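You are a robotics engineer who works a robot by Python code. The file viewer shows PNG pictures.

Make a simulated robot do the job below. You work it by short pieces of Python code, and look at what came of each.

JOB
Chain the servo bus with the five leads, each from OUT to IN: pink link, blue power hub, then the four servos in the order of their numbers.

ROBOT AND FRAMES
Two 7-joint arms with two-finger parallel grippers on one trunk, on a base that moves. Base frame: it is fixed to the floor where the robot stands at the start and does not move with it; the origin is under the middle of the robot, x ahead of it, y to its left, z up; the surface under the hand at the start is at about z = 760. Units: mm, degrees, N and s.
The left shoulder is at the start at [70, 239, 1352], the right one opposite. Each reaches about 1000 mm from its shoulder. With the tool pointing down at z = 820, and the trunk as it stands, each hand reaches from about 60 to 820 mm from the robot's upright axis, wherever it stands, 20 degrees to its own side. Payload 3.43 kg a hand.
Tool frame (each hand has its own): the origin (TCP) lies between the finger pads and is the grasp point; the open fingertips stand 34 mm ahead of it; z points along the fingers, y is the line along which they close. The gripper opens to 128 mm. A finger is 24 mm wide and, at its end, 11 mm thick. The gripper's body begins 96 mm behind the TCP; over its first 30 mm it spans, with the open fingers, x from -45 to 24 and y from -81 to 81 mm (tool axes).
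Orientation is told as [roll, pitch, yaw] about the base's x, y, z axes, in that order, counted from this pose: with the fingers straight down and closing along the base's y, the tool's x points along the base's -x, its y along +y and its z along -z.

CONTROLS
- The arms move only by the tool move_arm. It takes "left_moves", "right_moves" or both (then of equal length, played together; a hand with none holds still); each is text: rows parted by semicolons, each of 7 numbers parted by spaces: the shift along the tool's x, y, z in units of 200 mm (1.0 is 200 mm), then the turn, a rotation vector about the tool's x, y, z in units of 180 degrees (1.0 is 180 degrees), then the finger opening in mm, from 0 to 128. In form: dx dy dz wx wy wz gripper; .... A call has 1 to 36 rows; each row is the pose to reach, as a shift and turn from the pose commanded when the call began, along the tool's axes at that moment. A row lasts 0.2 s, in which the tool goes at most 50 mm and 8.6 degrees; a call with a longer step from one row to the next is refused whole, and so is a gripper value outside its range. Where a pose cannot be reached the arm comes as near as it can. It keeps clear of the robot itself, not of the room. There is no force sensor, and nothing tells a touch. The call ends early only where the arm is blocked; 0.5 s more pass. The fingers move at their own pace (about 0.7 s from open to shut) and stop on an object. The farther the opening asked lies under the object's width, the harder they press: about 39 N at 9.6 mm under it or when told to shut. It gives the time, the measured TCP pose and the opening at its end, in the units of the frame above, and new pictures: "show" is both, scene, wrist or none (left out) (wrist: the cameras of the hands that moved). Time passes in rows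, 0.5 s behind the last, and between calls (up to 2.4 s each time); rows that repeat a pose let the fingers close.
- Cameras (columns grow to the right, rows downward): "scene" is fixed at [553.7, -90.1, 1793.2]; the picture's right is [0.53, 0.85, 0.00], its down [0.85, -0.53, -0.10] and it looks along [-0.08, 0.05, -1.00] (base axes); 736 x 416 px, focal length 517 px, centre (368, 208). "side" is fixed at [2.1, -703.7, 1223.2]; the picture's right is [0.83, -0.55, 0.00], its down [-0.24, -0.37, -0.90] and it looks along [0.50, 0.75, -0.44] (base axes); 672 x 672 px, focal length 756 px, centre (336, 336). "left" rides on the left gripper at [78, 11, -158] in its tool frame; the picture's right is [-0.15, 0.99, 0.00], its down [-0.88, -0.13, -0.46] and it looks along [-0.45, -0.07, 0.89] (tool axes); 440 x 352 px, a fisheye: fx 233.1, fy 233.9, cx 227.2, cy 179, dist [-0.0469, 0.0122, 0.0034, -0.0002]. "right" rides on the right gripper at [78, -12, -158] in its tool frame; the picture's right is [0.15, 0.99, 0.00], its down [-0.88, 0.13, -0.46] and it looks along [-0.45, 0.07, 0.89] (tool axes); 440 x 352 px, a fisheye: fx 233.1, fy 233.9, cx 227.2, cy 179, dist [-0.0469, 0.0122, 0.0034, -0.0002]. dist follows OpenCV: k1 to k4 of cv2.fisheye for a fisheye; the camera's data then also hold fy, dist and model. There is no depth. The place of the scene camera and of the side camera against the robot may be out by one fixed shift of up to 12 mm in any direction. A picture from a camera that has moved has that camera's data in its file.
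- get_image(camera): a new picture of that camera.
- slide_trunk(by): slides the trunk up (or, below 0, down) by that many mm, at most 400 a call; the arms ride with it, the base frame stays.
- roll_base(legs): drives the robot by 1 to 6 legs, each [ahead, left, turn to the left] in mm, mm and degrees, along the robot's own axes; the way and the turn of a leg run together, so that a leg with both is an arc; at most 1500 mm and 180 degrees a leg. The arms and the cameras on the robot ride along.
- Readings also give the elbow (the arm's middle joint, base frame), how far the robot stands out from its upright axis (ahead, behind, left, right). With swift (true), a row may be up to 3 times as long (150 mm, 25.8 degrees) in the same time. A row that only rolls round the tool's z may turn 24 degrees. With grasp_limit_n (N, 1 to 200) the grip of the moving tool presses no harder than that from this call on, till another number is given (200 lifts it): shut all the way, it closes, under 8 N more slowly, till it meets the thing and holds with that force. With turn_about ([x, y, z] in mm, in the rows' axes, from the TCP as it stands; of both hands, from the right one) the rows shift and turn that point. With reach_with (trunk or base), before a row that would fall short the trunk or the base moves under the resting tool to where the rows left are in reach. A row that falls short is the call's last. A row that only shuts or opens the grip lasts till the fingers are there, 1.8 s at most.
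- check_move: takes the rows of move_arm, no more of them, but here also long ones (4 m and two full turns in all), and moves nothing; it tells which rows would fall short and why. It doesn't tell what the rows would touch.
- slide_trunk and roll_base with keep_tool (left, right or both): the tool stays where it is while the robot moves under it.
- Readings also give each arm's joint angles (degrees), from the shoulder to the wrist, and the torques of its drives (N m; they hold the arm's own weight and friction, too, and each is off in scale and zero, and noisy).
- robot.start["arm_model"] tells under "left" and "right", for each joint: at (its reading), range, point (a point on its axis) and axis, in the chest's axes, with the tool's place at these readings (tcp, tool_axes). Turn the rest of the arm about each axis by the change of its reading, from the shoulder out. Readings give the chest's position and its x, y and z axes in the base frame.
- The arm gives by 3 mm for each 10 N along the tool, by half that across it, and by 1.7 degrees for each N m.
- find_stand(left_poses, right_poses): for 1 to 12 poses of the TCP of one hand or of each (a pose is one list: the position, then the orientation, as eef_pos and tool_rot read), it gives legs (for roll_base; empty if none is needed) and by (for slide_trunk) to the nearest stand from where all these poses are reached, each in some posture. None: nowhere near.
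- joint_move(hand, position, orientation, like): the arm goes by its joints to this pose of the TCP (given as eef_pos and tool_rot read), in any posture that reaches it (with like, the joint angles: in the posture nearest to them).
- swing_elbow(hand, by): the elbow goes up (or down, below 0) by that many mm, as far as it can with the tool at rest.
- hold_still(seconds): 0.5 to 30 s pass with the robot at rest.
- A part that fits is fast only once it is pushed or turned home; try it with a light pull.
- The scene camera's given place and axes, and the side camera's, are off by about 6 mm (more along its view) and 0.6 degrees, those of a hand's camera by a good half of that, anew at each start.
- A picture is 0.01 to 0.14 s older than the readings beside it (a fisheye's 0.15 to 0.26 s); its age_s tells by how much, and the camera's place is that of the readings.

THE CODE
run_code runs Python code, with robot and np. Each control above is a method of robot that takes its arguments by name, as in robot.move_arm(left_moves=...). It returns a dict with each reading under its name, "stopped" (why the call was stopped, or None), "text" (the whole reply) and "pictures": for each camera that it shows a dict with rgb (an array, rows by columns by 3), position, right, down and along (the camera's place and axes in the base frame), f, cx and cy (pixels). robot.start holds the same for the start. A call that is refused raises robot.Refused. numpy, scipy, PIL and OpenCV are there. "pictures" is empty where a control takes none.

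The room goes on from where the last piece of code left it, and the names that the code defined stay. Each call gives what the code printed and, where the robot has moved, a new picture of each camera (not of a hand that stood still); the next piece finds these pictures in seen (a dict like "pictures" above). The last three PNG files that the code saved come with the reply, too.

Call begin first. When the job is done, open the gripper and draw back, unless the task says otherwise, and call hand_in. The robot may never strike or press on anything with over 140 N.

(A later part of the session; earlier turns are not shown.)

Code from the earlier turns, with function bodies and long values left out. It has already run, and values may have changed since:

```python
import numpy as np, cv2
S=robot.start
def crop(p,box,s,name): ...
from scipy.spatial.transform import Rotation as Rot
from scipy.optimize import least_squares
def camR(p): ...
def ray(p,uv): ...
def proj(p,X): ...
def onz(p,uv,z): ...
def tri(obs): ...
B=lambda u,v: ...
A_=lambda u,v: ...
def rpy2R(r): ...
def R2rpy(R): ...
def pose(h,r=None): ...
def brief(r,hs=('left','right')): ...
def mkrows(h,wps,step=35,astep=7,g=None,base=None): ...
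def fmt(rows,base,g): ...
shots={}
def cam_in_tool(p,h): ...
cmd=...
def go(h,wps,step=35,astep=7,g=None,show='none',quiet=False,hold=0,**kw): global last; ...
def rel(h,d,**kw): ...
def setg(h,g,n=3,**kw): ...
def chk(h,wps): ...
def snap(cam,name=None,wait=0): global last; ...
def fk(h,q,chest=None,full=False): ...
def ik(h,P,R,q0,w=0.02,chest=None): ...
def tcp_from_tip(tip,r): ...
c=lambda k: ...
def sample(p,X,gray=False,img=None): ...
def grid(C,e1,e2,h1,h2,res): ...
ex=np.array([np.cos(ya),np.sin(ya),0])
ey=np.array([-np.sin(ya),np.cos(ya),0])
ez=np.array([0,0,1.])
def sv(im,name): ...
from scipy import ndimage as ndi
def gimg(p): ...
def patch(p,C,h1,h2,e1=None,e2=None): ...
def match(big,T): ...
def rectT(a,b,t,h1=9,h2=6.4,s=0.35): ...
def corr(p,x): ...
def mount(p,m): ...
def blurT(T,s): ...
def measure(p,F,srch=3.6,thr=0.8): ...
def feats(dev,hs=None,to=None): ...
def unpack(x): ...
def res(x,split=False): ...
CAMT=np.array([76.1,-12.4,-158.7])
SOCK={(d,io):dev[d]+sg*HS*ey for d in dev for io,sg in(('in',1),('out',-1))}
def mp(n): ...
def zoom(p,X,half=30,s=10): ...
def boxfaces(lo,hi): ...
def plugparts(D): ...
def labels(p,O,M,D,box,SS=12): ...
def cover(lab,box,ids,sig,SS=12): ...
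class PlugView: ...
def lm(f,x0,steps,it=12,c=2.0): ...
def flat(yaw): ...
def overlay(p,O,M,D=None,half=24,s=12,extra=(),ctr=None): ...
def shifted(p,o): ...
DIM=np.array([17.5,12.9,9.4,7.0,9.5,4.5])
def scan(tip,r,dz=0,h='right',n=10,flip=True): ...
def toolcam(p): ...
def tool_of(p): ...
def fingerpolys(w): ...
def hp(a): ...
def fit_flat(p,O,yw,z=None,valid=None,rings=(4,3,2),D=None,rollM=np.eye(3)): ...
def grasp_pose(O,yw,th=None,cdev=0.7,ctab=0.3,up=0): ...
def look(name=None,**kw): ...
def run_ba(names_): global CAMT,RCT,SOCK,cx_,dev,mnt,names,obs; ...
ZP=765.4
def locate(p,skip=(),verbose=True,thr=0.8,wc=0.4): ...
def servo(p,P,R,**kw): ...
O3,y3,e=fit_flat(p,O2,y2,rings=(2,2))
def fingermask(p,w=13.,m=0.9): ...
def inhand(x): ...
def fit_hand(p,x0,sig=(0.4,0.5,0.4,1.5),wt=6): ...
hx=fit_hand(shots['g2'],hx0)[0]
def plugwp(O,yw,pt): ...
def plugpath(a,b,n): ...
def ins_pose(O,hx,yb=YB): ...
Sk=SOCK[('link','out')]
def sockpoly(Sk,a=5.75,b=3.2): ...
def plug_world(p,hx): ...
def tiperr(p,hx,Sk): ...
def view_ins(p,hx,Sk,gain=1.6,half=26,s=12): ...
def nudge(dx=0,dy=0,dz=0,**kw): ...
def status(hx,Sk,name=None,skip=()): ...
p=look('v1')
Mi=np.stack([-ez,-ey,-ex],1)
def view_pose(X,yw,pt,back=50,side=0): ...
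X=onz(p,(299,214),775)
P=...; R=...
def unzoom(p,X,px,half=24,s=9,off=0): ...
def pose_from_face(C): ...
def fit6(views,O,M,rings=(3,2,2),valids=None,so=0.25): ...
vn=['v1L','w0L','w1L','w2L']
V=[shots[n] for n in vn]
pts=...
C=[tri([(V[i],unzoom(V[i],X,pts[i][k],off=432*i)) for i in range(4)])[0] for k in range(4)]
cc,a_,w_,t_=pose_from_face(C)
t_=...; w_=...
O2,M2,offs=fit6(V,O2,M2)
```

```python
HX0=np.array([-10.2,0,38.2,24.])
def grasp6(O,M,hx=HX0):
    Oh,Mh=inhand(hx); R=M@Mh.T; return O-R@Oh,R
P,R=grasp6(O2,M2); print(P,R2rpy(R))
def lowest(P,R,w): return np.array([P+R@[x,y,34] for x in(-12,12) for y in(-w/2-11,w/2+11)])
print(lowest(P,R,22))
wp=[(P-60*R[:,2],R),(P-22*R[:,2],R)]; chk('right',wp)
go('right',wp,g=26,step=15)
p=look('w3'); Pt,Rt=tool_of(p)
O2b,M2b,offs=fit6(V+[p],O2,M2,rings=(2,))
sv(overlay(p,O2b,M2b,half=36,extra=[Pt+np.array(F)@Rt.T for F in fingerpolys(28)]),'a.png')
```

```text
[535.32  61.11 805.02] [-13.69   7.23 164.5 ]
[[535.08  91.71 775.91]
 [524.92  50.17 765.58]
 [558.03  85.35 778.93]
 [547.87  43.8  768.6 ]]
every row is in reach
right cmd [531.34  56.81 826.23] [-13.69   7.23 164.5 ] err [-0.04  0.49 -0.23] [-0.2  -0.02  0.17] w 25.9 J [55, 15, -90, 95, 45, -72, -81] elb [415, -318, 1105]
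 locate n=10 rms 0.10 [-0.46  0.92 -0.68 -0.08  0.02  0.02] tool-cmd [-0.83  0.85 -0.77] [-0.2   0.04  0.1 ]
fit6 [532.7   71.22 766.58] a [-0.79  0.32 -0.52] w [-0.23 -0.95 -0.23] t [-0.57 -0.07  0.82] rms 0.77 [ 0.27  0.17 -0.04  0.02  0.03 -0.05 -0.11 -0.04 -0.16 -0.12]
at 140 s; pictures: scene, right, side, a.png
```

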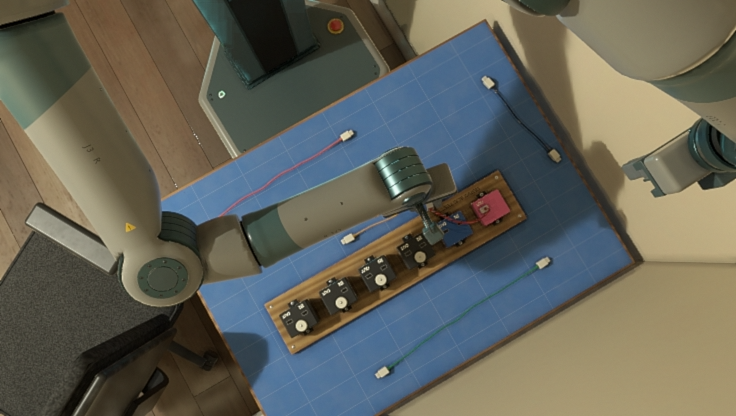

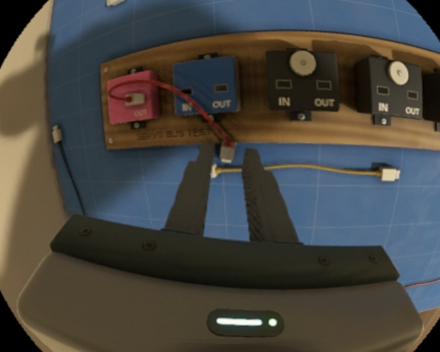

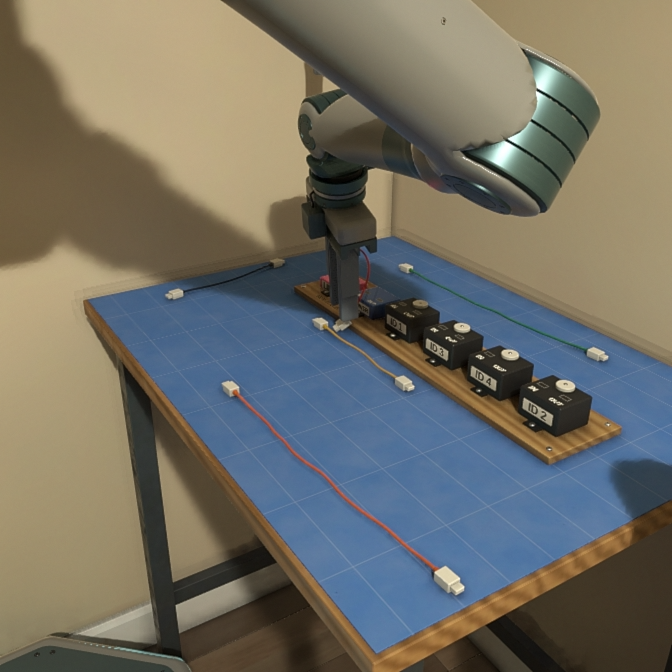

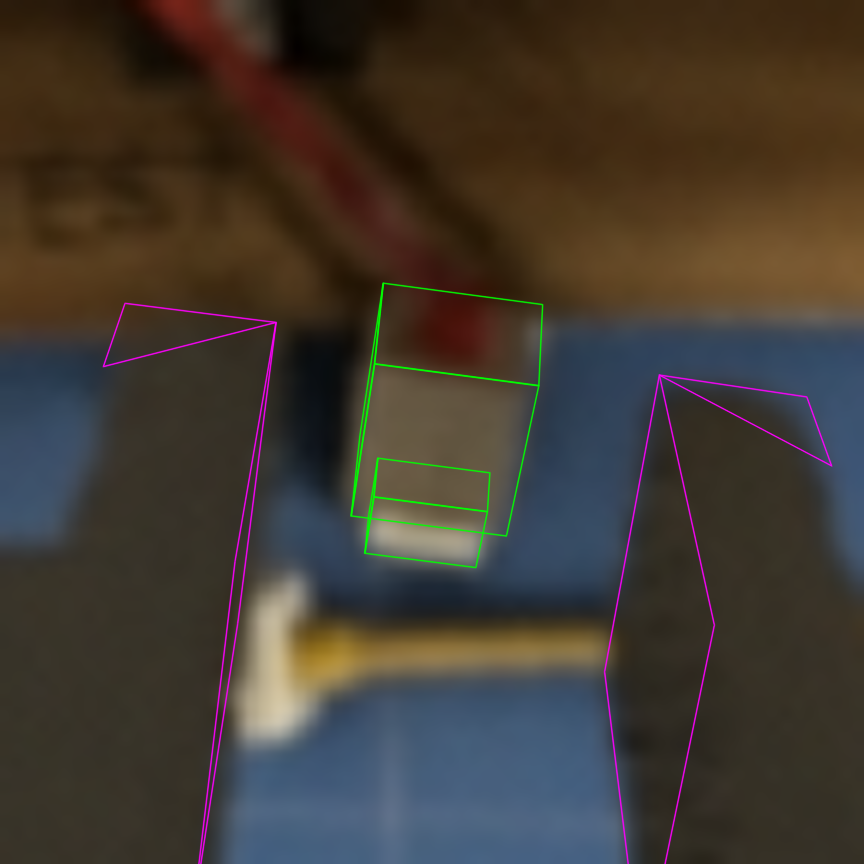

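```python
def servo(p,P,R,rot=False,**kw):
    Pt,Rt=tool_of(p); Pc,Rc=cmd['right']
    return go('right',[(Pc+(P-Pt),R)],**kw)
O2,M2=O2b,M2b
P,R=grasp6(O2,M2); servo(p,P,R,step=6,g=22)
p=look('w4'); Pt,Rt=tool_of(p); print('target-tool',P-Pt)
i1=overlay(p,O2,M2,half=24,extra=[Pt+np.array(F)@Rt.T for F in fingerpolys(24)])
servo(p,P,R,g=17,hold=2)
setg('right',0,4)
p=look('w5'); Pt,Rt=tool_of(p); Oh=Rt.T@(O2-Pt); print(Oh,Rt.T@M2)
i2=overlay(p,O2,M2,half=24,extra=[Pt+np.array(F)@Rt.T for F in fingerpolys(13)])
sv(np.clip(np.hstack([i1,i2])*1.6,0,255),'a.png')
print(fit_hand(p,np.r_[Oh,24]))
```

```text
right cmd [535.81  60.47 805.56] [-13.52   8.15 164.63] err [-1.71 -0.57  2.44] [ 0.06 -0.07  0.08] w 21.7 J [53, 14, -91, 92, 44, -70, -82] elb [409, -309, 1100]
 locate n=11 rms 0.11 [-0.75  0.56 -0.64  0.    0.03  0.03] tool-cmd [-2.27  0.11  0.21] [0.02 0.03 0.05]
target-tool [ 1.44  0.74 -0.97]
right cmd [537.26  61.22 804.59] [-13.52   8.15 164.63] err [-0.86 -1.42  0.71] [-0.15  0.3  -0.06] w 17.0 J [54, 13, -91, 92, 44, -70, -82] elb [411, -307, 1100]
right cmd [537.26  61.22 804.59] [-13.52   8.15 164.63] err [-1.96 -1.62  3.11] [ 0.07  0.34 -0.03] w 11.7 J [54, 14, -91, 92, 44, -70, -82] elb [411, -308, 1099]
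 locate n=11 rms 0.07 [-0.75  0.68 -0.05  0.02  0.04  0.01] tool-cmd [-2.04 -0.35  1.39] [ 0.04  0.18 -0.04]
[-10.59  -0.1   39.42] [[-0.91  0.   -0.41]
 [ 0.    1.    0.  ]
 [ 0.41  0.   -0.91]]
(array([-11.44,   0.04,  39.23,  28.31]), np.float64(1.2280497214897534))
at 144 s; pictures: scene, right, side, a.png
```

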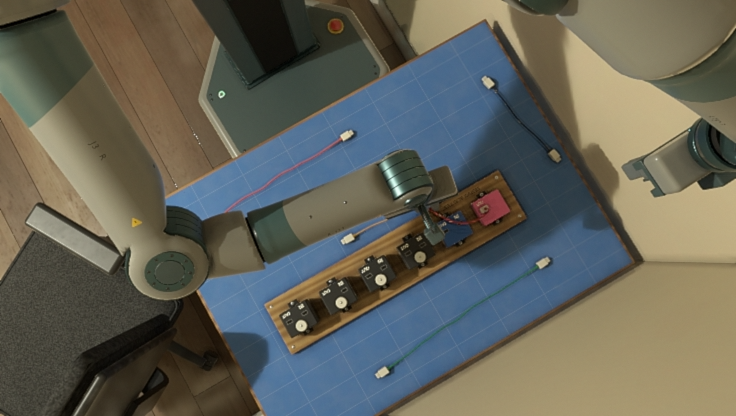

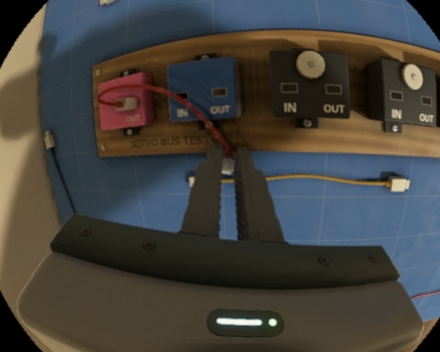

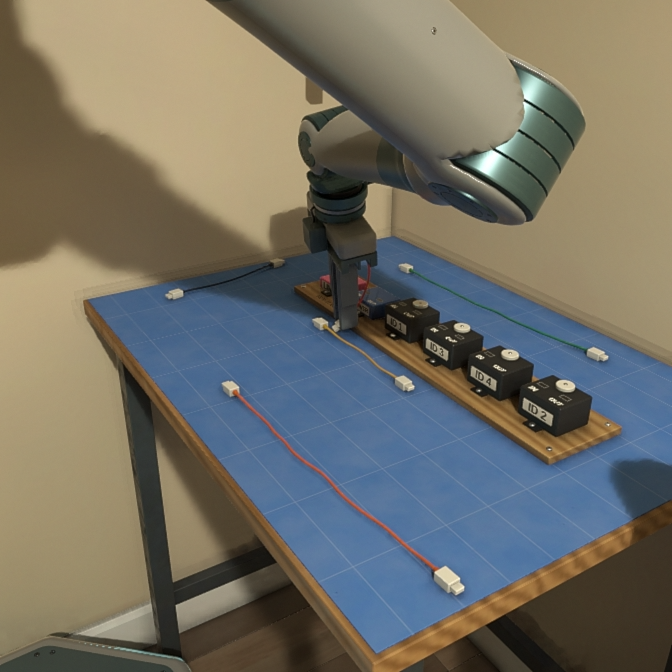

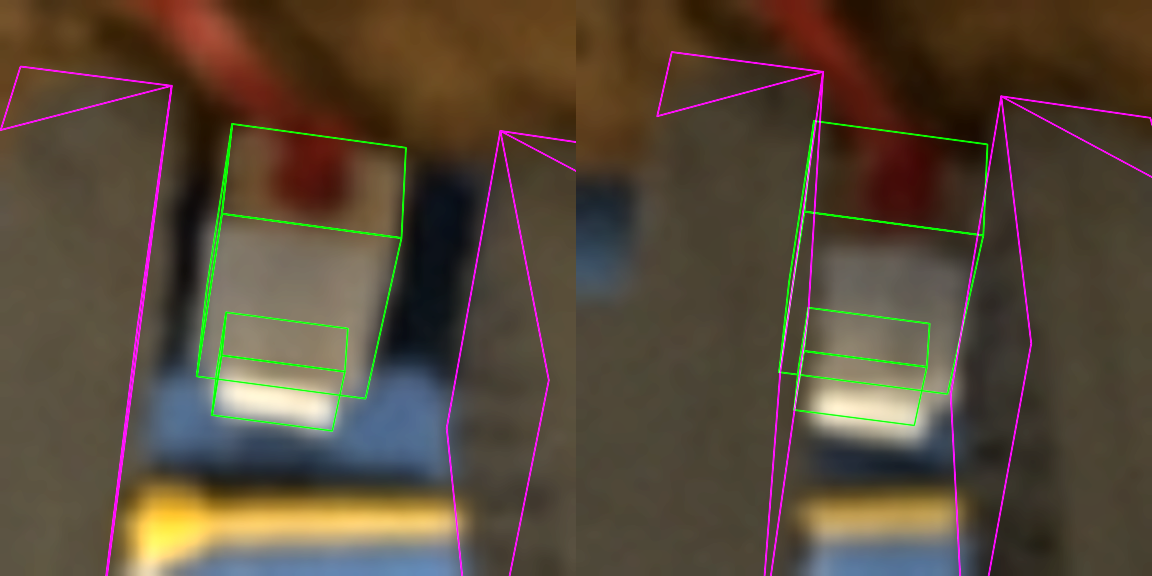

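```python
hx=np.r_[Oh+[-1,0,0],25]
rel('right',(-3,0,25),step=8)
go('right',[plugwp((525,80,815),178,10)],step=10,astep=5)
p=look('g3'); ps_=snap('side','g3s')
for x0 in([-10.6,0,39.4,24],[-11.6,0,39.4,26],[-12,0,38.4,24]): print(fit_hand(p,x0,sig=(1,0.5,1,4)))
hx=fit_hand(p,[-11.6,0,39.4,25],sig=(1,0.5,1,4))[0]
O,M=plug_world(p,hx)
i1=overlay(p,O,M,half=24); uv=proj(ps_,O); print(uv)
sv(np.hstack([i1,zoom(ps_,O+[0,0,10],24,12),zoom(shots['g2'],plug_world(shots['g2L'],[-10.44,-0.09,37.96,24.29])[0],24,12)]),'a.png')
```

```text
right cmd [534.26  61.22 829.59] [-13.52   8.15 164.63] err [-1.16 -1.02  0.21] [ 0.14  0.22 -0.12] w 11.6 J [55, 14, -90, 95, 45, -73, -80] elb [416, -313, 1105]
right cmd [529.56  79.74 855.83] [  0.  10. 178.] err [ 0.14  0.16 -0.73] [ 0.1  -0.    0.12] w 11.6 J [61, 6, -95, 91, 51, -84, -89] elb [445, -253, 1146]
 locate n=8 rms 0.03 [-0.83 -0.02 -0.42  0.02  0.07  0.1 ] tool-cmd [-1.15  0.22 -0.52] [0.09 0.11 0.1 ]
(array([-10.32,   0.25,  39.79,   4.02]), np.float64(1.816619687618584))
(array([-8.26, -0.14, 40.56, 45.4 ]), np.float64(1.553188490824081))
(array([-10.31,   0.33,  41.51,  38.3 ]), np.float64(2.401727807557594))
[337.68 300.67]
at 148 s; pictures: scene, right, side, a.png
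```

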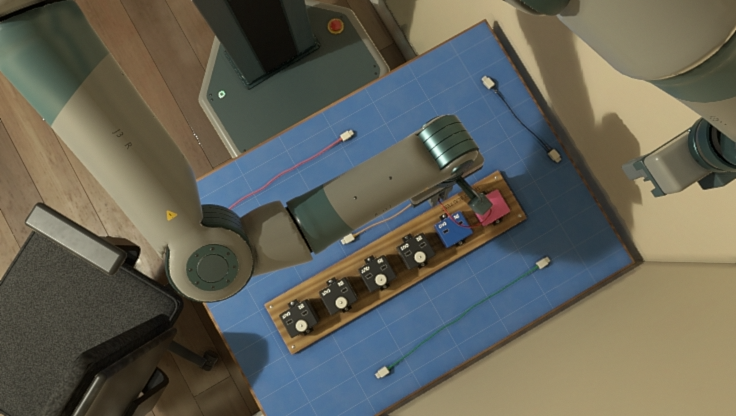

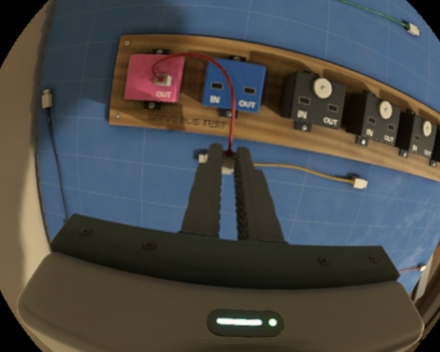

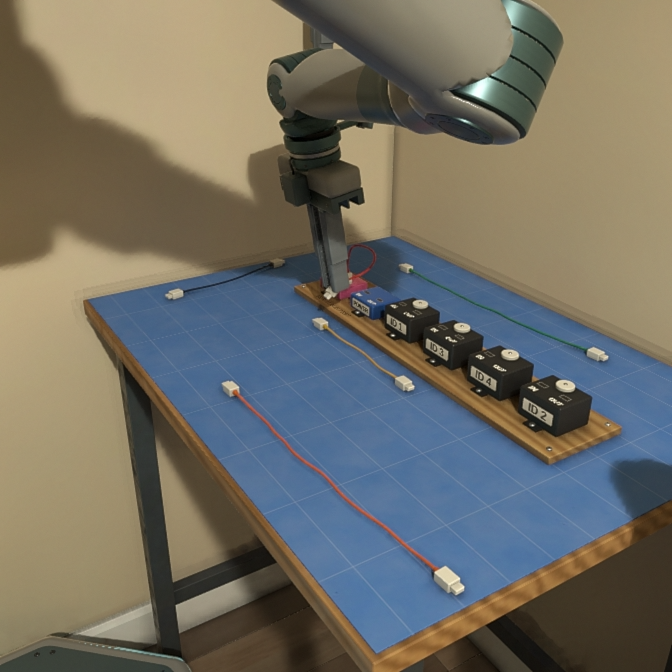

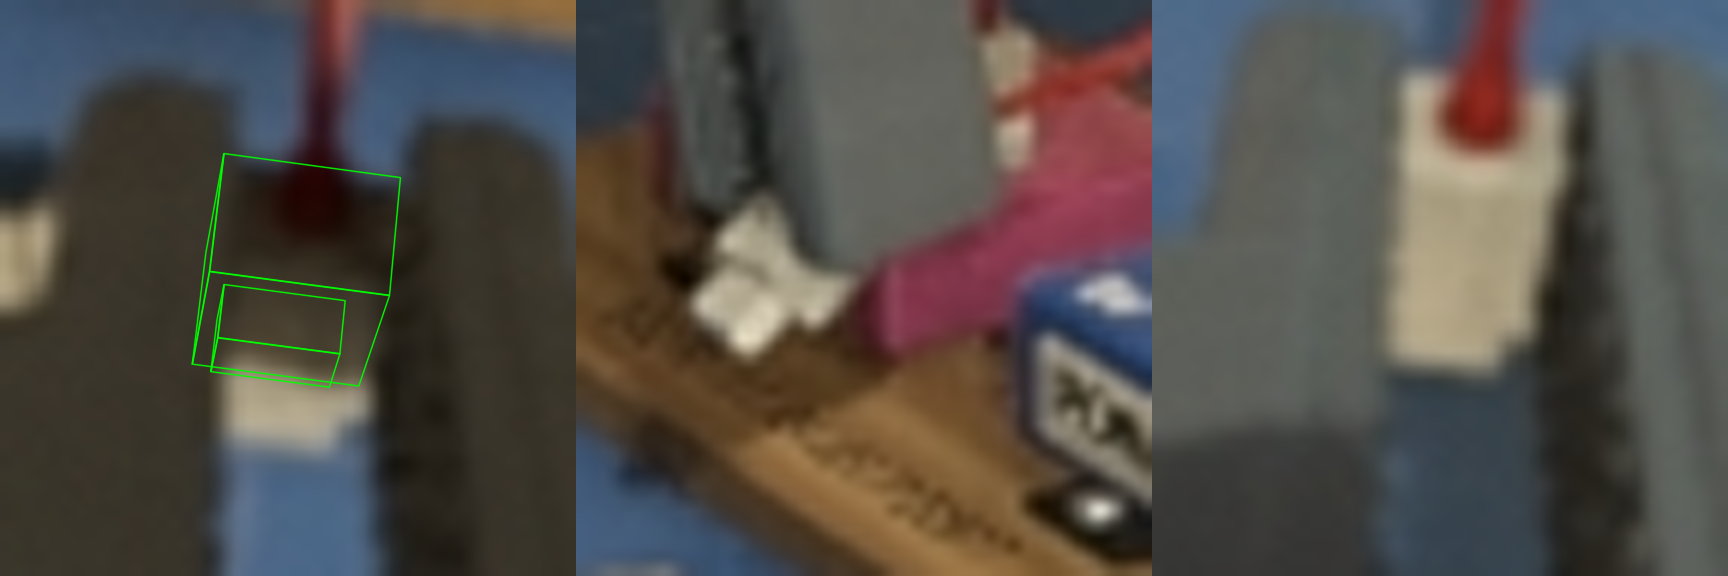

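```python
pkl={}
def fit_flat_multi(ns,X,yw):
    out=[]
    for n in ns:
        p=shots[n] if n.endswith('L') else mp(n)
        O,y,e=fit_flat(p,X+7*flat(yw)[:,0],yw,rings=(4,3,2)); out.append(np.r_[O[:2],y,e])
    out=np.array(out); print(out); m=np.median(out,0); return np.r_[m[:2],ZP],m[2]
pk={'crimL':(O3,y3)}
pk['crimR']=fit_flat_multi(['c0','r0','ry2','h1L' if 'h1L' in shots else 'ry1'][:3],np.array([420,-36,ZP]),248)
pk['yelL']=fit_flat_multi(['h2L','h3L','c10','c11'],onz(shots['h3L'],(181,119),768),82)
pk['yelR']=fit_flat_multi(['r0','c0','ry1','w3L','w5L'],onz(mp('r0'),(276,114),768),268)
pk['grnL']=fit_flat_multi(['c1','c12','c11','i1L'],onz(mp('c1'),(329,141),768),92)
pk['grnR']=fit_flat_multi(['c4','c6','c3','c14'],onz(mp('c4'),(193,122),768),-85)
pk['redL']=fit_flat_multi(['f13','f60','r0','hi0'],onz(mp('f13'),(322,137),768),90)
pk['redR']=fit_flat_multi(['hi0'],onz(mp('hi0'),(108,28),768),-85)
print(pk)
```

```text
[[417.5  -42.2  248.79   0.78]
 [417.04 -43.11 248.63   0.96]
 [417.9  -41.94 248.83   0.84]]
[[520.1  101.25  87.25   0.81]
 [517.83 101.72  87.25   0.91]
 [517.74 102.13  88.17   1.69]
 [517.96 102.22  86.95   1.85]]
[[ 509.49 -110.05  267.86    0.85]
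 [ 509.48 -110.23  267.65    0.71]
 [ 509.7  -110.07  269.14    0.89]
 [ 509.9  -109.17  267.47    0.86]
 [ 510.18 -109.26  267.94    0.83]]
[[752.03 202.81  86.86   0.79]
 [751.51 204.28  90.17   0.53]
 [752.03 200.99  91.99   1.1 ]
 [751.89 204.42  94.1    0.75]]
[[ 762.31 -188.4   -89.06    0.95]
 [ 762.26 -188.71  -89.75    0.96]
 [ 762.35 -188.13  -87.91    0.97]
 [ 763.06 -188.29  -87.35    0.81]]
[[331.51  10.51  90.44   0.75]
 [332.03  10.26  90.42   0.74]
 [332.13  10.4   91.23   0.89]
 [332.19  10.55  91.13   0.82]]
[[ 338.83 -381.43  -88.5     0.84]]
{'crimL': (array([495.53, 154.89, 765.4 ]), np.float64(68.6043874527472)), 'crimR': (array([417.5, -42.2, 765.4]), np.float64(248.79427553156376)), 'yelL': (array([517.89, 101.92, 765.4 ]), np.float64(87.2481125211028)), 'yelR': (array([ 509.7 , -110.05,  765.4 ]), np.float64(267.86441199440844)), 'grnL': (array([751.96, 203.54, 765.4 ]), np.float64(91.08376573808957)), 'grnR': (array([ 762.33, -188.35,  765.4 ]), np.float64(-88.48882918495966)), 'redL': (array([332.08,  10.46, 765.4 ]), np.float64(90.78328097839747)), 'redR': (array([ 338.83, -381.43,  765.4 ]), np.float64(-88.50382374341133))}
at 148 s; pictures: none, as the robot has not moved
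```

```python
def fit_offset(p,O,M,o0=(0,0),rings=(3,2),valid=None):
    o=np.array(o0,float)
    for ring in rings:
        v=PlugView(shifted(p,o),O,M,DIM,ring=ring,valid=valid)
        def f(x): v.p=shifted(p,x); return v.resid(O,M,DIM)
        o,r,H=lm(f,o,[.3,.3])
    return o,np.sqrt(np.mean(r**2))
rough={'side':{('link','out'):A_(268,172),('pw','in'):A_(348,210),('pw','out'):A_(400,240),('1','in'):A_(490,257),('1','out'):A_(549,290),('3','in'):A_(651,349),('3','out'):A_(719,387),('4','in'):A_(838,457),('2','in'):A_(1052,580),('2','out'):A_(1141,632)},
 'scene':{('link','out'):B(972,398),('pw','in'):B(880,453),('pw','out'):B(822,484),('1','in'):B(731,539),('1','out'):B(672,572),('3','in'):B(575,629),('3','out'):B(514,664),('4','in'):B(416,720),('2','in'):B(259,811),('2','out'):B(198,846)}}
fix={}
for cam in('side','scene'):
    p0=S['pictures'][cam]; A=np.array([SOCK[k] for k in rough[cam]]); U=np.array(list(rough[cam].values()))-0.375
    x=least_squares(lambda x:np.r_[((proj(corr(p0,x),A)-U)/0.3).ravel(),x[:3]/10,x[3:]/0.6],np.zeros(6)).x
    for it in range(2):
        q=corr(p0,x); A2=[];U2=[]
        for k,(O,y) in pk.items():
            if cam=='scene' and k=='redR': continue
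            o,e=fit_offset(q,O,flat(y)); A2.append(O); U2.append(proj(q,O)+o)
        A3=np.vstack([A,A2]);U3=np.vstack([U,U2])
        x=least_squares(lambda x:np.r_[((proj(corr(p0,x),A3)-U3)/0.25).ravel(),x[:3]/10,x[3:]/0.6],x,loss='soft_l1').x
    print(cam,x); print((proj(corr(p0,x),A3)-U3).T); fix[cam]=x
def fx(p): return corr(p,fix[p['cam']])
q=fx(shots['g3s']); p=shots['g3L']; Pt,Rt=tool_of(p)
O,M=plug_world(p,[-11.6,0,39.4,25])
def fingerbox(w,sg):
    y0,y1=sg*w/2,sg*(w/2+11)
    return [[(12,y,-10),(12,y,34),(-12,y,34),(-12,y,-10)] for y in(y0,y1)]
sv(np.hstack([overlay(q,O,M,half=24,s=16,extra=[Pt+np.array(F)@Rt.T for sg in(-1,1) for F in fingerbox(13,sg)]),overlay(p,O,M,half=24,s=16)]),'a.png')
```

```text
side [ 0.88 -4.39 -7.51 -0.17 -0.1  -0.28]
[[ 0.05 -0.01 -0.25  0.17 -0.02  0.23 -0.12 -0.3  -0.3  -0.12 -0.    0.15 -0.17  0.34  0.12  0.17 -0.06  0.11]
 [-0.05 -0.11  0.01 -0.41 -0.22 -0.06  0.09 -0.27 -0.02 -0.01  0.31  0.33 -0.01  0.31  0.01  0.7  -0.13 -0.01]]
scene [ 9.59  2.27 -7.97 -0.06 -0.03 -0.04]
[[ 0.31  0.09  0.24 -0.11 -0.03 -0.17  0.29  0.2  -0.25 -0.04 -0.14  0.18 -0.11  0.18 -0.16 -0.33 -0.04]
 [-0.14 -0.41  0.13 -0.04  0.18  0.01 -0.19  0.    0.16  0.1  -0.17  0.06 -0.07  0.02  0.19 -0.19  0.19]]
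at 148 s; pictures: a.png
```

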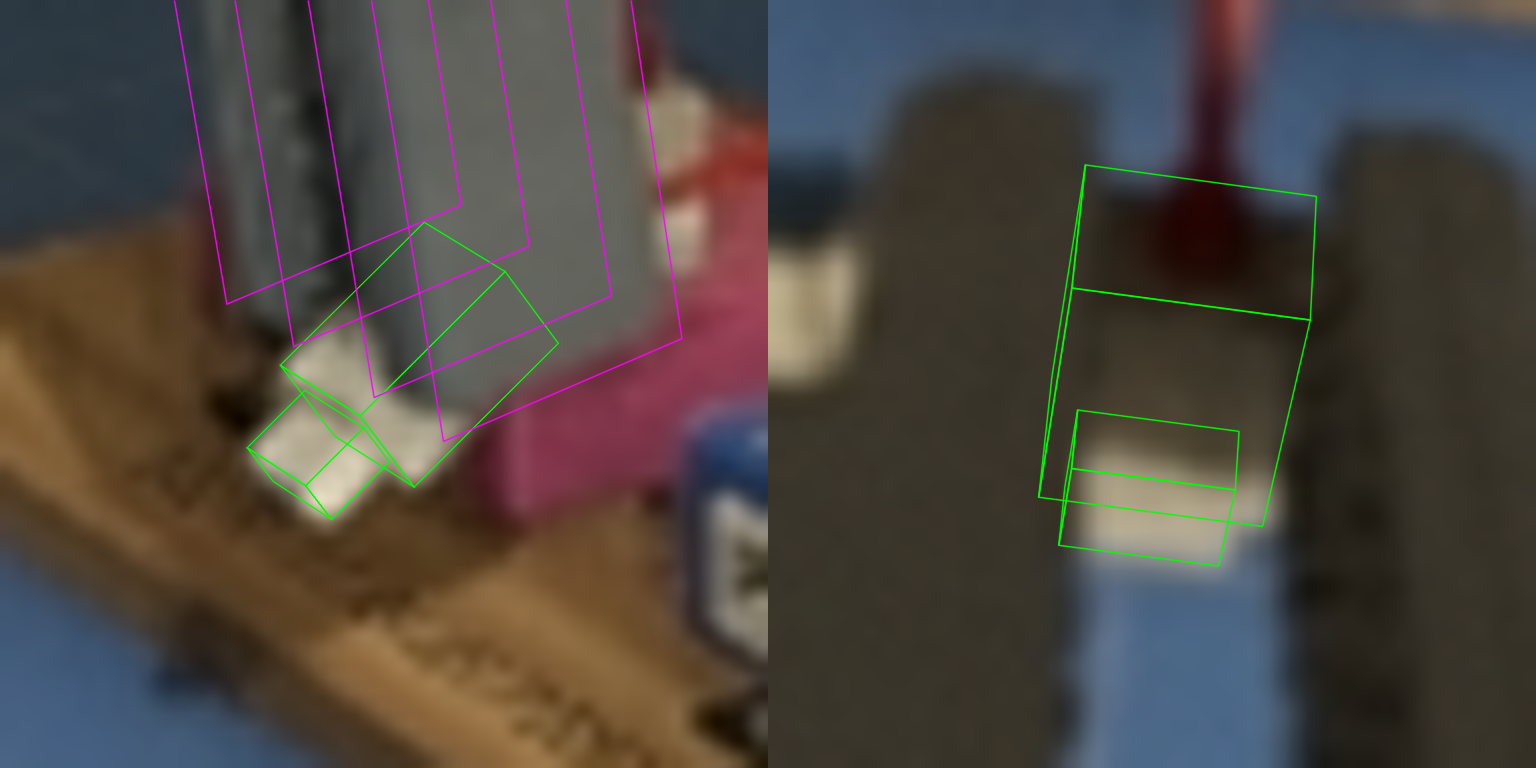

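```python
def phi(x,z): return np.degrees(np.arctan2(x-CAMT[0],z-CAMT[2]))
def edge_phi(p,hx,which,plot=False):
    t=toolcam(p); O,M=inhand(hx); L,W,T,NL,NW,NT=DIM
    E={'rear':O-L*M[:,0]-T/2*M[:,2],'tip':O+NL*M[:,0]+NT/2*M[:,2]}[which]
    ys={'rear':[3.8,4.3,4.8],'tip':[-1.5,-0.5,0.5,1.5,2.5]}[which]
    xs=E[0]+np.arange(-4.5,4.51,0.05); G=np.array([[[x,y,E[2]] for x in xs] for y in ys])
    im=sample(t,G).mean(0); s=im[:,2]-im[:,0]
    d=ndi.gaussian_filter1d(s,10,order=1)*(1 if which=='rear' else -1); d[:25]=0; d[-25:]=0; i=d.argmax()
    lo,hi=max(i-36,0),min(i+36,len(s)-1); w=np.clip(d[lo:hi+1],0,None)**2
    xe=(xs[lo:hi+1]*w).sum()/w.sum()
    return phi(xe,E[2]),phi(E[0],E[2]),abs(s[hi]-s[lo])
HREF=np.array([-10.44,-0.09,37.96,24.29]); BIAS={}
for k in('rear','tip'):
    a=edge_phi(shots['g2'],HREF,k); b=edge_phi(shots['g1'],HREF,k); print(k,a,b); BIAS[k]=a[0]-a[1]
def sidemask(q,Pt,Rt,w=13.):
    H,W=q['rgb'].shape[:2]; lab=np.zeros((H*2,W*2),np.uint8); sg=np.sign((Rt.T@(q['position']-Pt))[1])
    V=np.array([[x,sg*y,z] for x in(-12.3,12.3) for y in(w/2,w/2+11) for z in(-30,34.3)],float)
    cv2.fillConvexPoly(lab,cv2.convexHull(np.round((proj(q,Pt+V@Rt.T)+0.5)*2).astype(np.int32)),255)
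    return ~(cv2.dilate(cv2.resize(lab,(W,H),interpolation=cv2.INTER_AREA),np.ones((2,2)))>30)
def fit_two(p,q,x0,sig=(1.5,0.3,1.5,4),use=('rear','tip')):
    Pt,Rt=tool_of(p); x0=np.array(x0,float); x=np.r_[x0,0,0]; L,W,T,NL,NW,NT=DIM
    val=sidemask(q,Pt,Rt) if q is not None else None
    for it in range(2):
        me={k:edge_phi(p,x[:4],k) for k in use}
        if q is not None: v=PlugView(shifted(q,x[4:]),*plug_world(p,x[:4]),DIM,valid=val,ring=2)
        def f(x):
            O,M=inhand(x[:4]); E={'rear':O-L*M[:,0]-T/2*M[:,2],'tip':O+NL*M[:,0]+NT/2*M[:,2]}
            r=np.r_[[(phi(E[k][0],E[k][2])+BIAS[k]-me[k][0])/0.05 for k in use],(x[:4]-x0)/sig,x[4:]/0.2]
            if q is None: return r
            v.p=shifted(q,x[4:]); return np.r_[v.resid(Pt+Rt@O,Rt@M,DIM),np.tile(r,25)]
        x,r,H=lm(f,x,[.3,.3,.3,2,.3,.3])
    print('fit_two',x,'edges',{k:np.round(me[k],2) for k in me},f(x)[-len(use)-6:]); return x[:4]
print(fit_two(p,None,[-11.6,0,39.4,25]))
for x0 in([-11.6,0,39.4,25],[-11,0,38,22],[-12,0,40.5,28]): h=fit_two(p,q,x0); O,M=inhand(h); print('tip',O+7*M[:,0])
```

```text
rear (np.float64(-19.511501237946113), np.float64(-19.49609507234107), np.float32(78.71362)) (np.float64(-19.45337444060203), np.float64(-19.49609507234107), np.float32(55.16092))
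tip (np.float64(-25.488430870574163), np.float64(-25.431517472286064), np.float32(53.988758)) (np.float64(-25.464221014552212), np.float64(-25.431517472286064), np.float32(74.97235))
fit_two [-11.93   0.    39.42  27.91   0.     0.  ] edges {'rear': array([-19.94, -19.91,  59.6 ]), 'tip': array([-25.6 , -25.56,  74.25])} [ 0.13 -0.12 -0.22  0.    0.02  0.73  0.    0.  ]
[-11.93   0.    39.42  27.91]
fit_two [-12.14  -0.03  39.8   26.95   0.01  -0.  ] edges {'rear': array([-19.94, -19.89,  59.35]), 'tip': array([-25.61, -25.58,  74.06])} [ 0.74 -0.54 -0.36 -0.11  0.27  0.49  0.06 -0.02]
tip [-18.38  -0.03  42.97]
fit_two [-12.15  -0.03  39.77  26.9   -0.01   0.01] edges {'rear': array([-19.94, -19.88,  59.45]), 'tip': array([-25.6 , -25.57,  74.27])} [ 0.63 -0.71 -0.77 -0.09  1.18  1.22 -0.06  0.06]
tip [-18.39  -0.03  42.94]
fit_two [-12.17  -0.07  39.9   27.2   -0.    -0.04] edges {'rear': array([-19.94, -19.9 ,  59.28]), 'tip': array([-25.6 , -25.56,  74.14])} [ 0.48 -0.5  -0.12 -0.23 -0.4  -0.2  -0.02 -0.21]
tip [-18.4   -0.07  43.1 ]
at 148 s; pictures: none, as the robot has not moved
```

```python
hx=np.array([-12.15,-0.04,39.8,27.0]); Sk=SOCK[('pw','in')]
AIM=np.array([0.3,0.2])
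def align(hx,Sk,h=1.8,tol=0.35,n=4,skip=(),aim=None):
    aim=AIM if aim is None else aim
    for i in range(n):
        p,e=status(hx,Sk,skip=skip); d=np.r_[aim,h]-e
        if np.abs(d[:2]).max()<tol and abs(d[2])<0.8: break
        if i<n-1: nudge(*(d*[0.8,0.8,1] if abs(d[2])<3 else d),step=4)
    return p,e
go('right',plugpath((525,80,815,178,10),(565,92,825,177.9,90-hx[3]),4)+[ins_pose(Sk+[0,0,7+16],hx)],step=15,astep=6)
p,e=status(hx,Sk); i1=view_ins(p,hx,Sk)
p,e=align(hx,Sk)
sv(np.hstack([i1,view_ins(p,hx,Sk),overlay(fx(snap('side')),*plug_world(p,hx),half=26,extra=[sockpoly(Sk)])]),'a.png')
```

```text
right cmd [569.24  97.99 844.51] [  0.   63.  177.9] err [-0.74  0.21 -1.11] [-0.13  0.1   0.03] w 11.6 J [56, -2, -118, 88, -4, -95, -61] elb [415, -192, 1099]
tip [-0.8   0.62 14.64] cmdtip [ 0.  0. 16.] n 5 drot [-0.04  0.15  0.13] tq [21.06, -5.26, 8.53, 2.72, -0.99, -0.66, 0.15] w 11.6
tip [-0.67  0.38 14.54] cmdtip [ 0.  0. 16.] n 4 drot [-0.06  0.15  0.12] tq [20.69, -5.88, 8.04, 2.43, -0.98, -0.58, 0.14] w 11.6
tip [0.13 0.47 2.18] cmdtip [ 0.97 -0.18  3.26] n 5 drot [-0.1   0.12  0.1 ] tq [21.16, -5.65, 8.13, 2.57, -0.97, -0.61, 0.13] w 11.6
at 154 s; pictures: scene, right, side, a.png
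```

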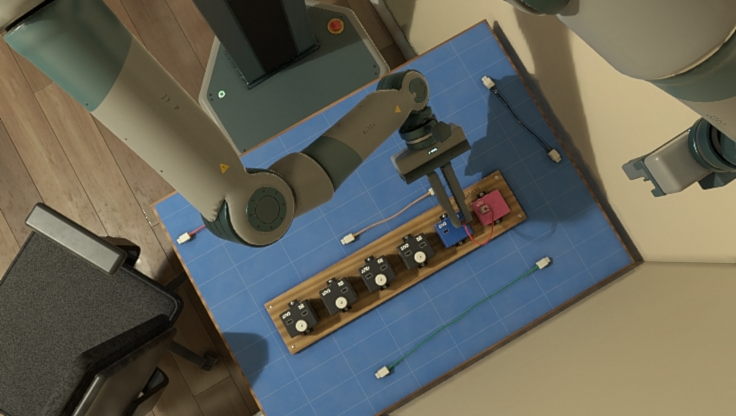

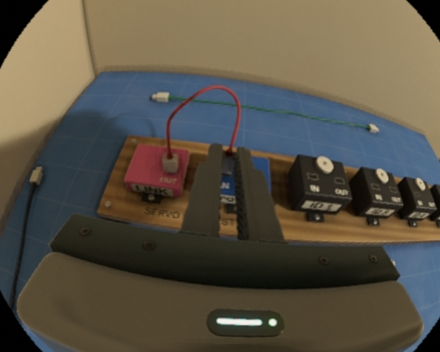

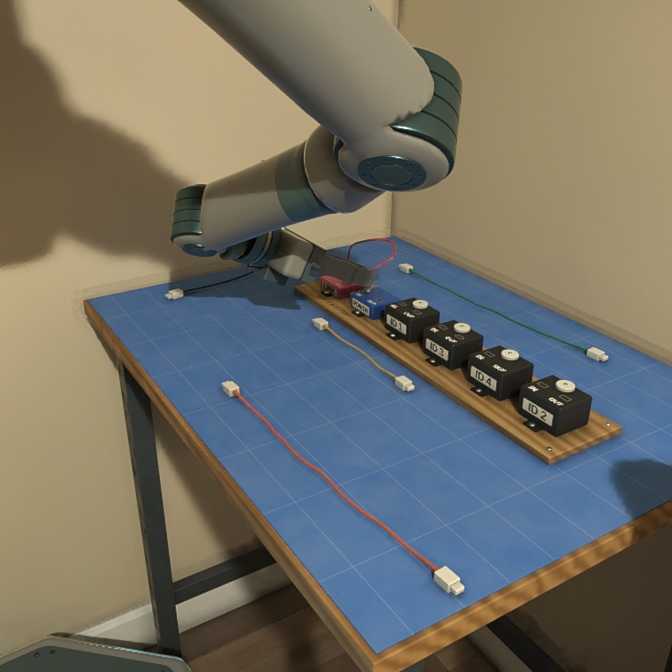

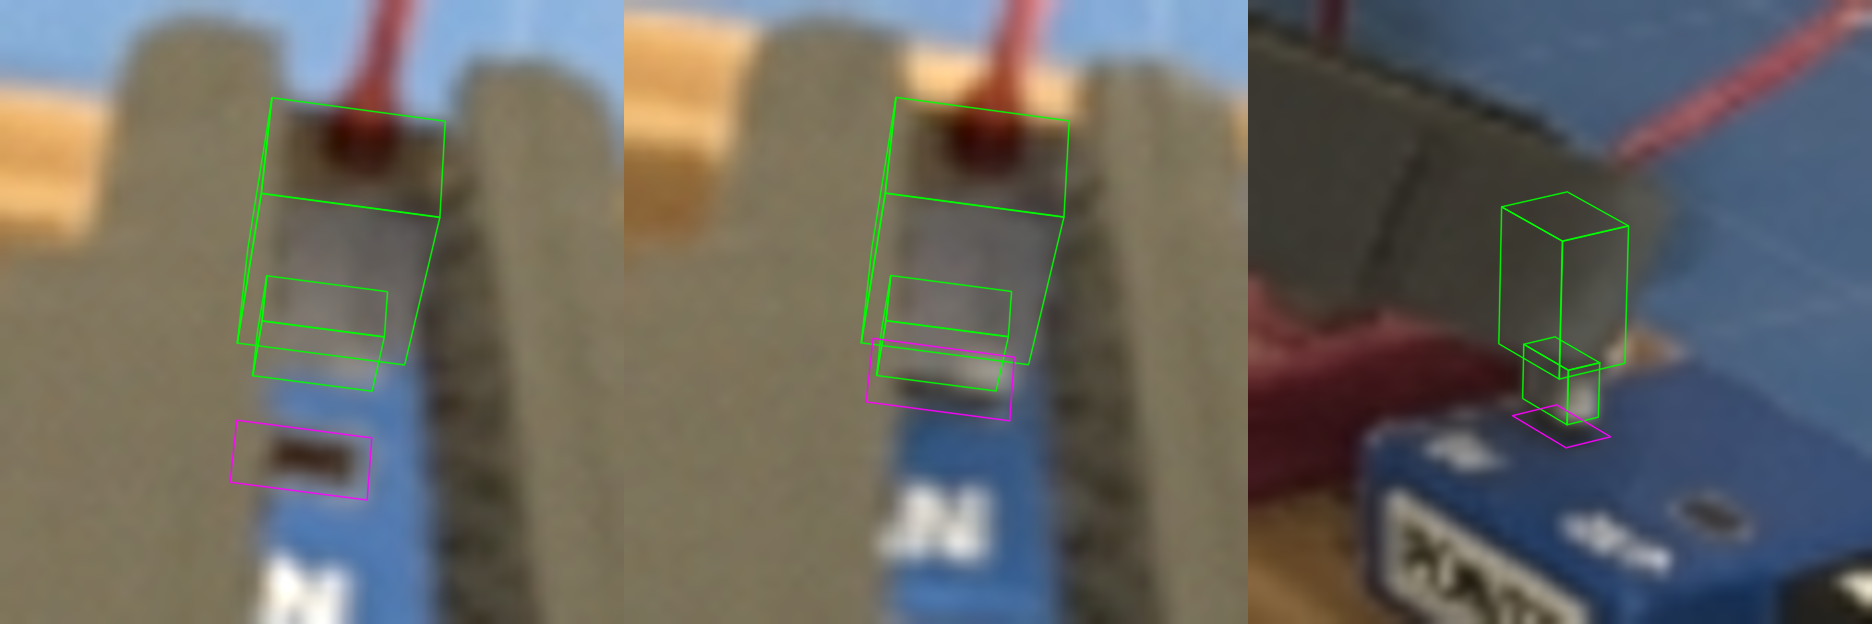

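```python
def cmdtip(hx,Sk):
    Pc,Rc=cmd['right']; O,M=inhand(hx); d=Pc+Rc@(O+7*M[:,0])-Sk; return np.array([d@ex,d@ey,d[2]])
def press(hx,Sk,e,skip=()):
    off=cmdtip(hx,Sk)[2]-e[2]; hist=[]
    for i in range(12):
        nudge(dz=-1.6); p,e=status(hx,Sk,skip=skip); load=e[2]-(cmdtip(hx,Sk)[2]-off); hist.append(e[2])
        if load>3.2 and e[2]>-1.3: print('not entered'); return False,p,e,off
        if load>6.0: break
    print('depth',e[2],'load',load); return e[2]<-6.3,p,e,off
ok,p,e,off=press(hx,Sk,e)
sv(np.hstack([view_ins(p,hx,Sk),overlay(fx(snap('side')),*plug_world(p,hx),half=26,extra=[sockpoly(Sk)])]),'a.png')
```

```text
tip [ 0.71 -0.1   0.29] cmdtip [ 0.97 -0.18  1.66] n 5 drot [-0.12  0.02  0.12] tq [19.71, -6.84, 7.8, 2.72, -0.84, -0.45, 0.12] w 11.6
tip [ 0.74  0.03 -0.48] cmdtip [ 0.97 -0.18  0.06] n 5 drot [-0.14 -0.13  0.08] tq [18.76, -6.41, 7.07, 2.77, -0.52, -0.35, 0.15] w 11.6
tip [ 0.72  0.09 -1.56] cmdtip [ 0.97 -0.18 -1.54] n 5 drot [-0.13 -0.17  0.09] tq [17.56, -6.19, 6.91, 2.8, -0.13, -0.05, 0.14] w 11.6
tip [ 0.73  0.11 -1.91] cmdtip [ 0.97 -0.18 -3.14] n 5 drot [-0.13 -0.25  0.11] tq [17.23, -5.99, 6.56, 2.45, 0.03, 0.13, 0.15] w 11.6
tip [ 0.7   0.27 -3.08] cmdtip [ 0.97 -0.18 -4.74] n 5 drot [-0.14 -0.39  0.06] tq [16.46, -5.91, 6.06, 2.58, 0.39, 0.34, 0.17] w 11.6
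tip [ 0.75  0.33 -3.8 ] cmdtip [ 0.97 -0.18 -6.34] n 4 drot [-0.12 -0.47  0.09] tq [15.84, -5.86, 5.99, 2.46, 0.67, 0.57, 0.21] w 11.6
tip [ 0.74  0.4  -4.32] cmdtip [ 0.97 -0.18 -7.94] n 4 drot [-0.12 -0.41  0.1 ] tq [16.78, -4.55, 6.7, 2.39, 0.38, 0.36, 0.14] w 11.6
tip [ 0.72  0.49 -7.38] cmdtip [ 0.97 -0.18 -9.54] n 3 drot [-0.1  -0.42  0.03] tq [16.91, -5.08, 6.04, 1.91, 0.41, 0.34, 0.14] w 11.6
tip [ 0.78  0.49 -7.55] cmdtip [  0.97  -0.18 -11.14] n 3 drot [-0.19 -0.52 -0.08] tq [16.67, -5.07, 6.21, 1.35, 0.5, 0.78, 0.15] w 11.6
tip [ 0.84  0.52 -7.69] cmdtip [  0.97  -0.18 -12.74] n 3 drot [-0.09 -0.9  -0.02] tq [13.78, -3.79, 4.73, 1.15, 1.67, 1.16, 0.08] w 11.6
depth -7.689416254999969 load 6.125612894066876
at 164 s; pictures: scene, right, side, a.png
```

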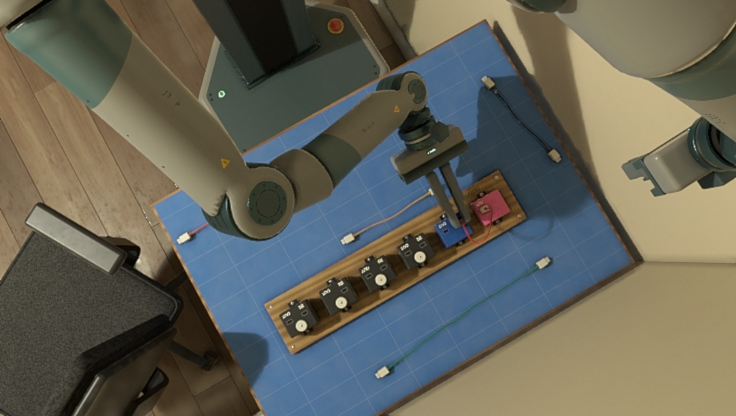

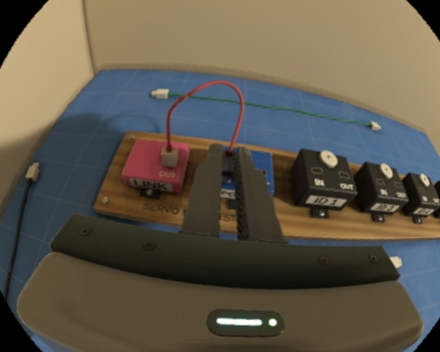

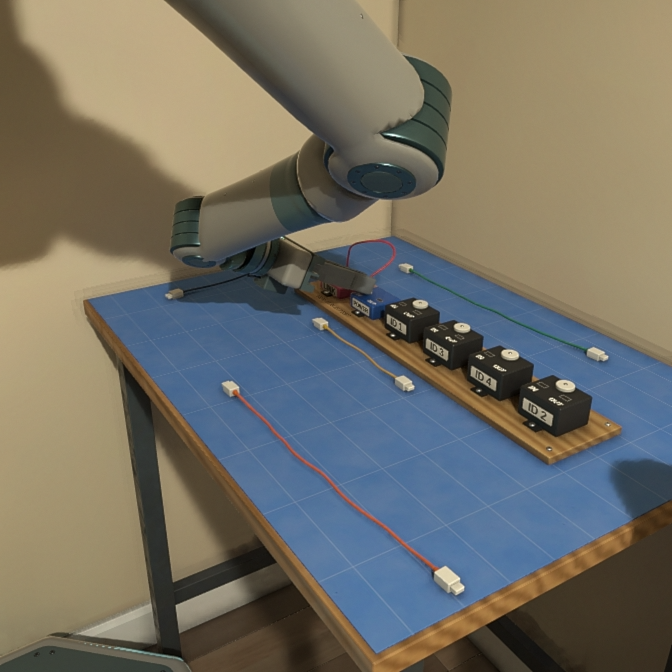

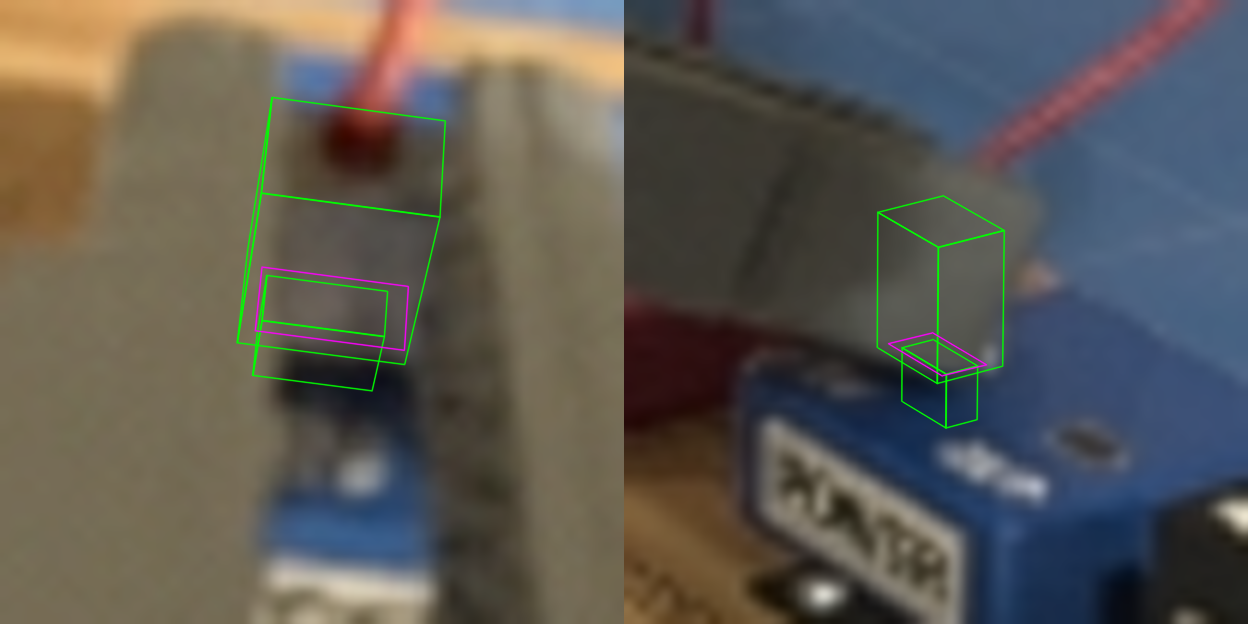

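```python
AIM=np.array([0.7,0.35])
def finish(hx,Sk,e,off,skip=(),gopen=20,back=45):
    z0=e[2]; to=lambda l:nudge(dz=(z0+off+l)-cmdtip(hx,Sk)[2])
    to(-7.0); p,e1=status(hx,Sk,skip=skip); z0=e1[2]
    to(2.8); p,e2=status(hx,Sk,skip=skip); print('pull moved it by %.2f'%(e2[2]-e1[2]))
    to(-5); p,e3=status(hx,Sk,skip=skip)
    to(0.3); setg('right',gopen,3,quiet=True)
    P,R=cmd['right']; go('right',[(P+[0,0,2]-10*R[:,2],None),(P+[0,0,3]-back*R[:,2],None)],step=10)
    p=look(); return p
p=finish(hx,Sk,e,off); shots['v2L']=p
sv(np.hstack([overlay(p,Sk,Mi,half=26),zoom(p,Sk+[0,0,5],26,12)]),'a.png')
```

```text
tip [ 0.79  0.56 -7.68] cmdtip [  0.97  -0.18 -13.61] n 3 drot [-0.12 -1.06 -0.07] tq [12.94, -3.84, 4.69, 0.8, 1.85, 1.74, 0.12] w 11.6
tip [ 0.61  0.49 -5.11] cmdtip [ 0.97 -0.18 -3.8 ] n 4 drot [-0.13  0.75  0.07] tq [26.12, -7.67, 10.33, 2.48, -2.77, -1.32, 0.14] w 11.6
pull moved it by 2.57
tip [ 0.7   0.59 -7.44] cmdtip [  0.97  -0.18 -11.6 ] n 3 drot [-0.06 -0.48  0.  ] tq [17.85, -5.01, 6.29, 1.02, 0.27, 0.43, 0.12] w 11.6
right cmd [530.14  99.24 845.64] [  0.   63.  177.9] err [-0.44  0.76  0.06] [ 0.05 -0.    0.19] w 19.6 J [54, -3, -119, 92, -6, -100, -60] elb [410, -192, 1090]
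 locate n=4 rms 0.11 [-0.25  0.17 -0.37  0.01  0.03 -0.03] tool-cmd [-0.44  0.64 -0.53] [0.04 0.04 0.08]
at 173 s; pictures: scene, right, side, a.png
```

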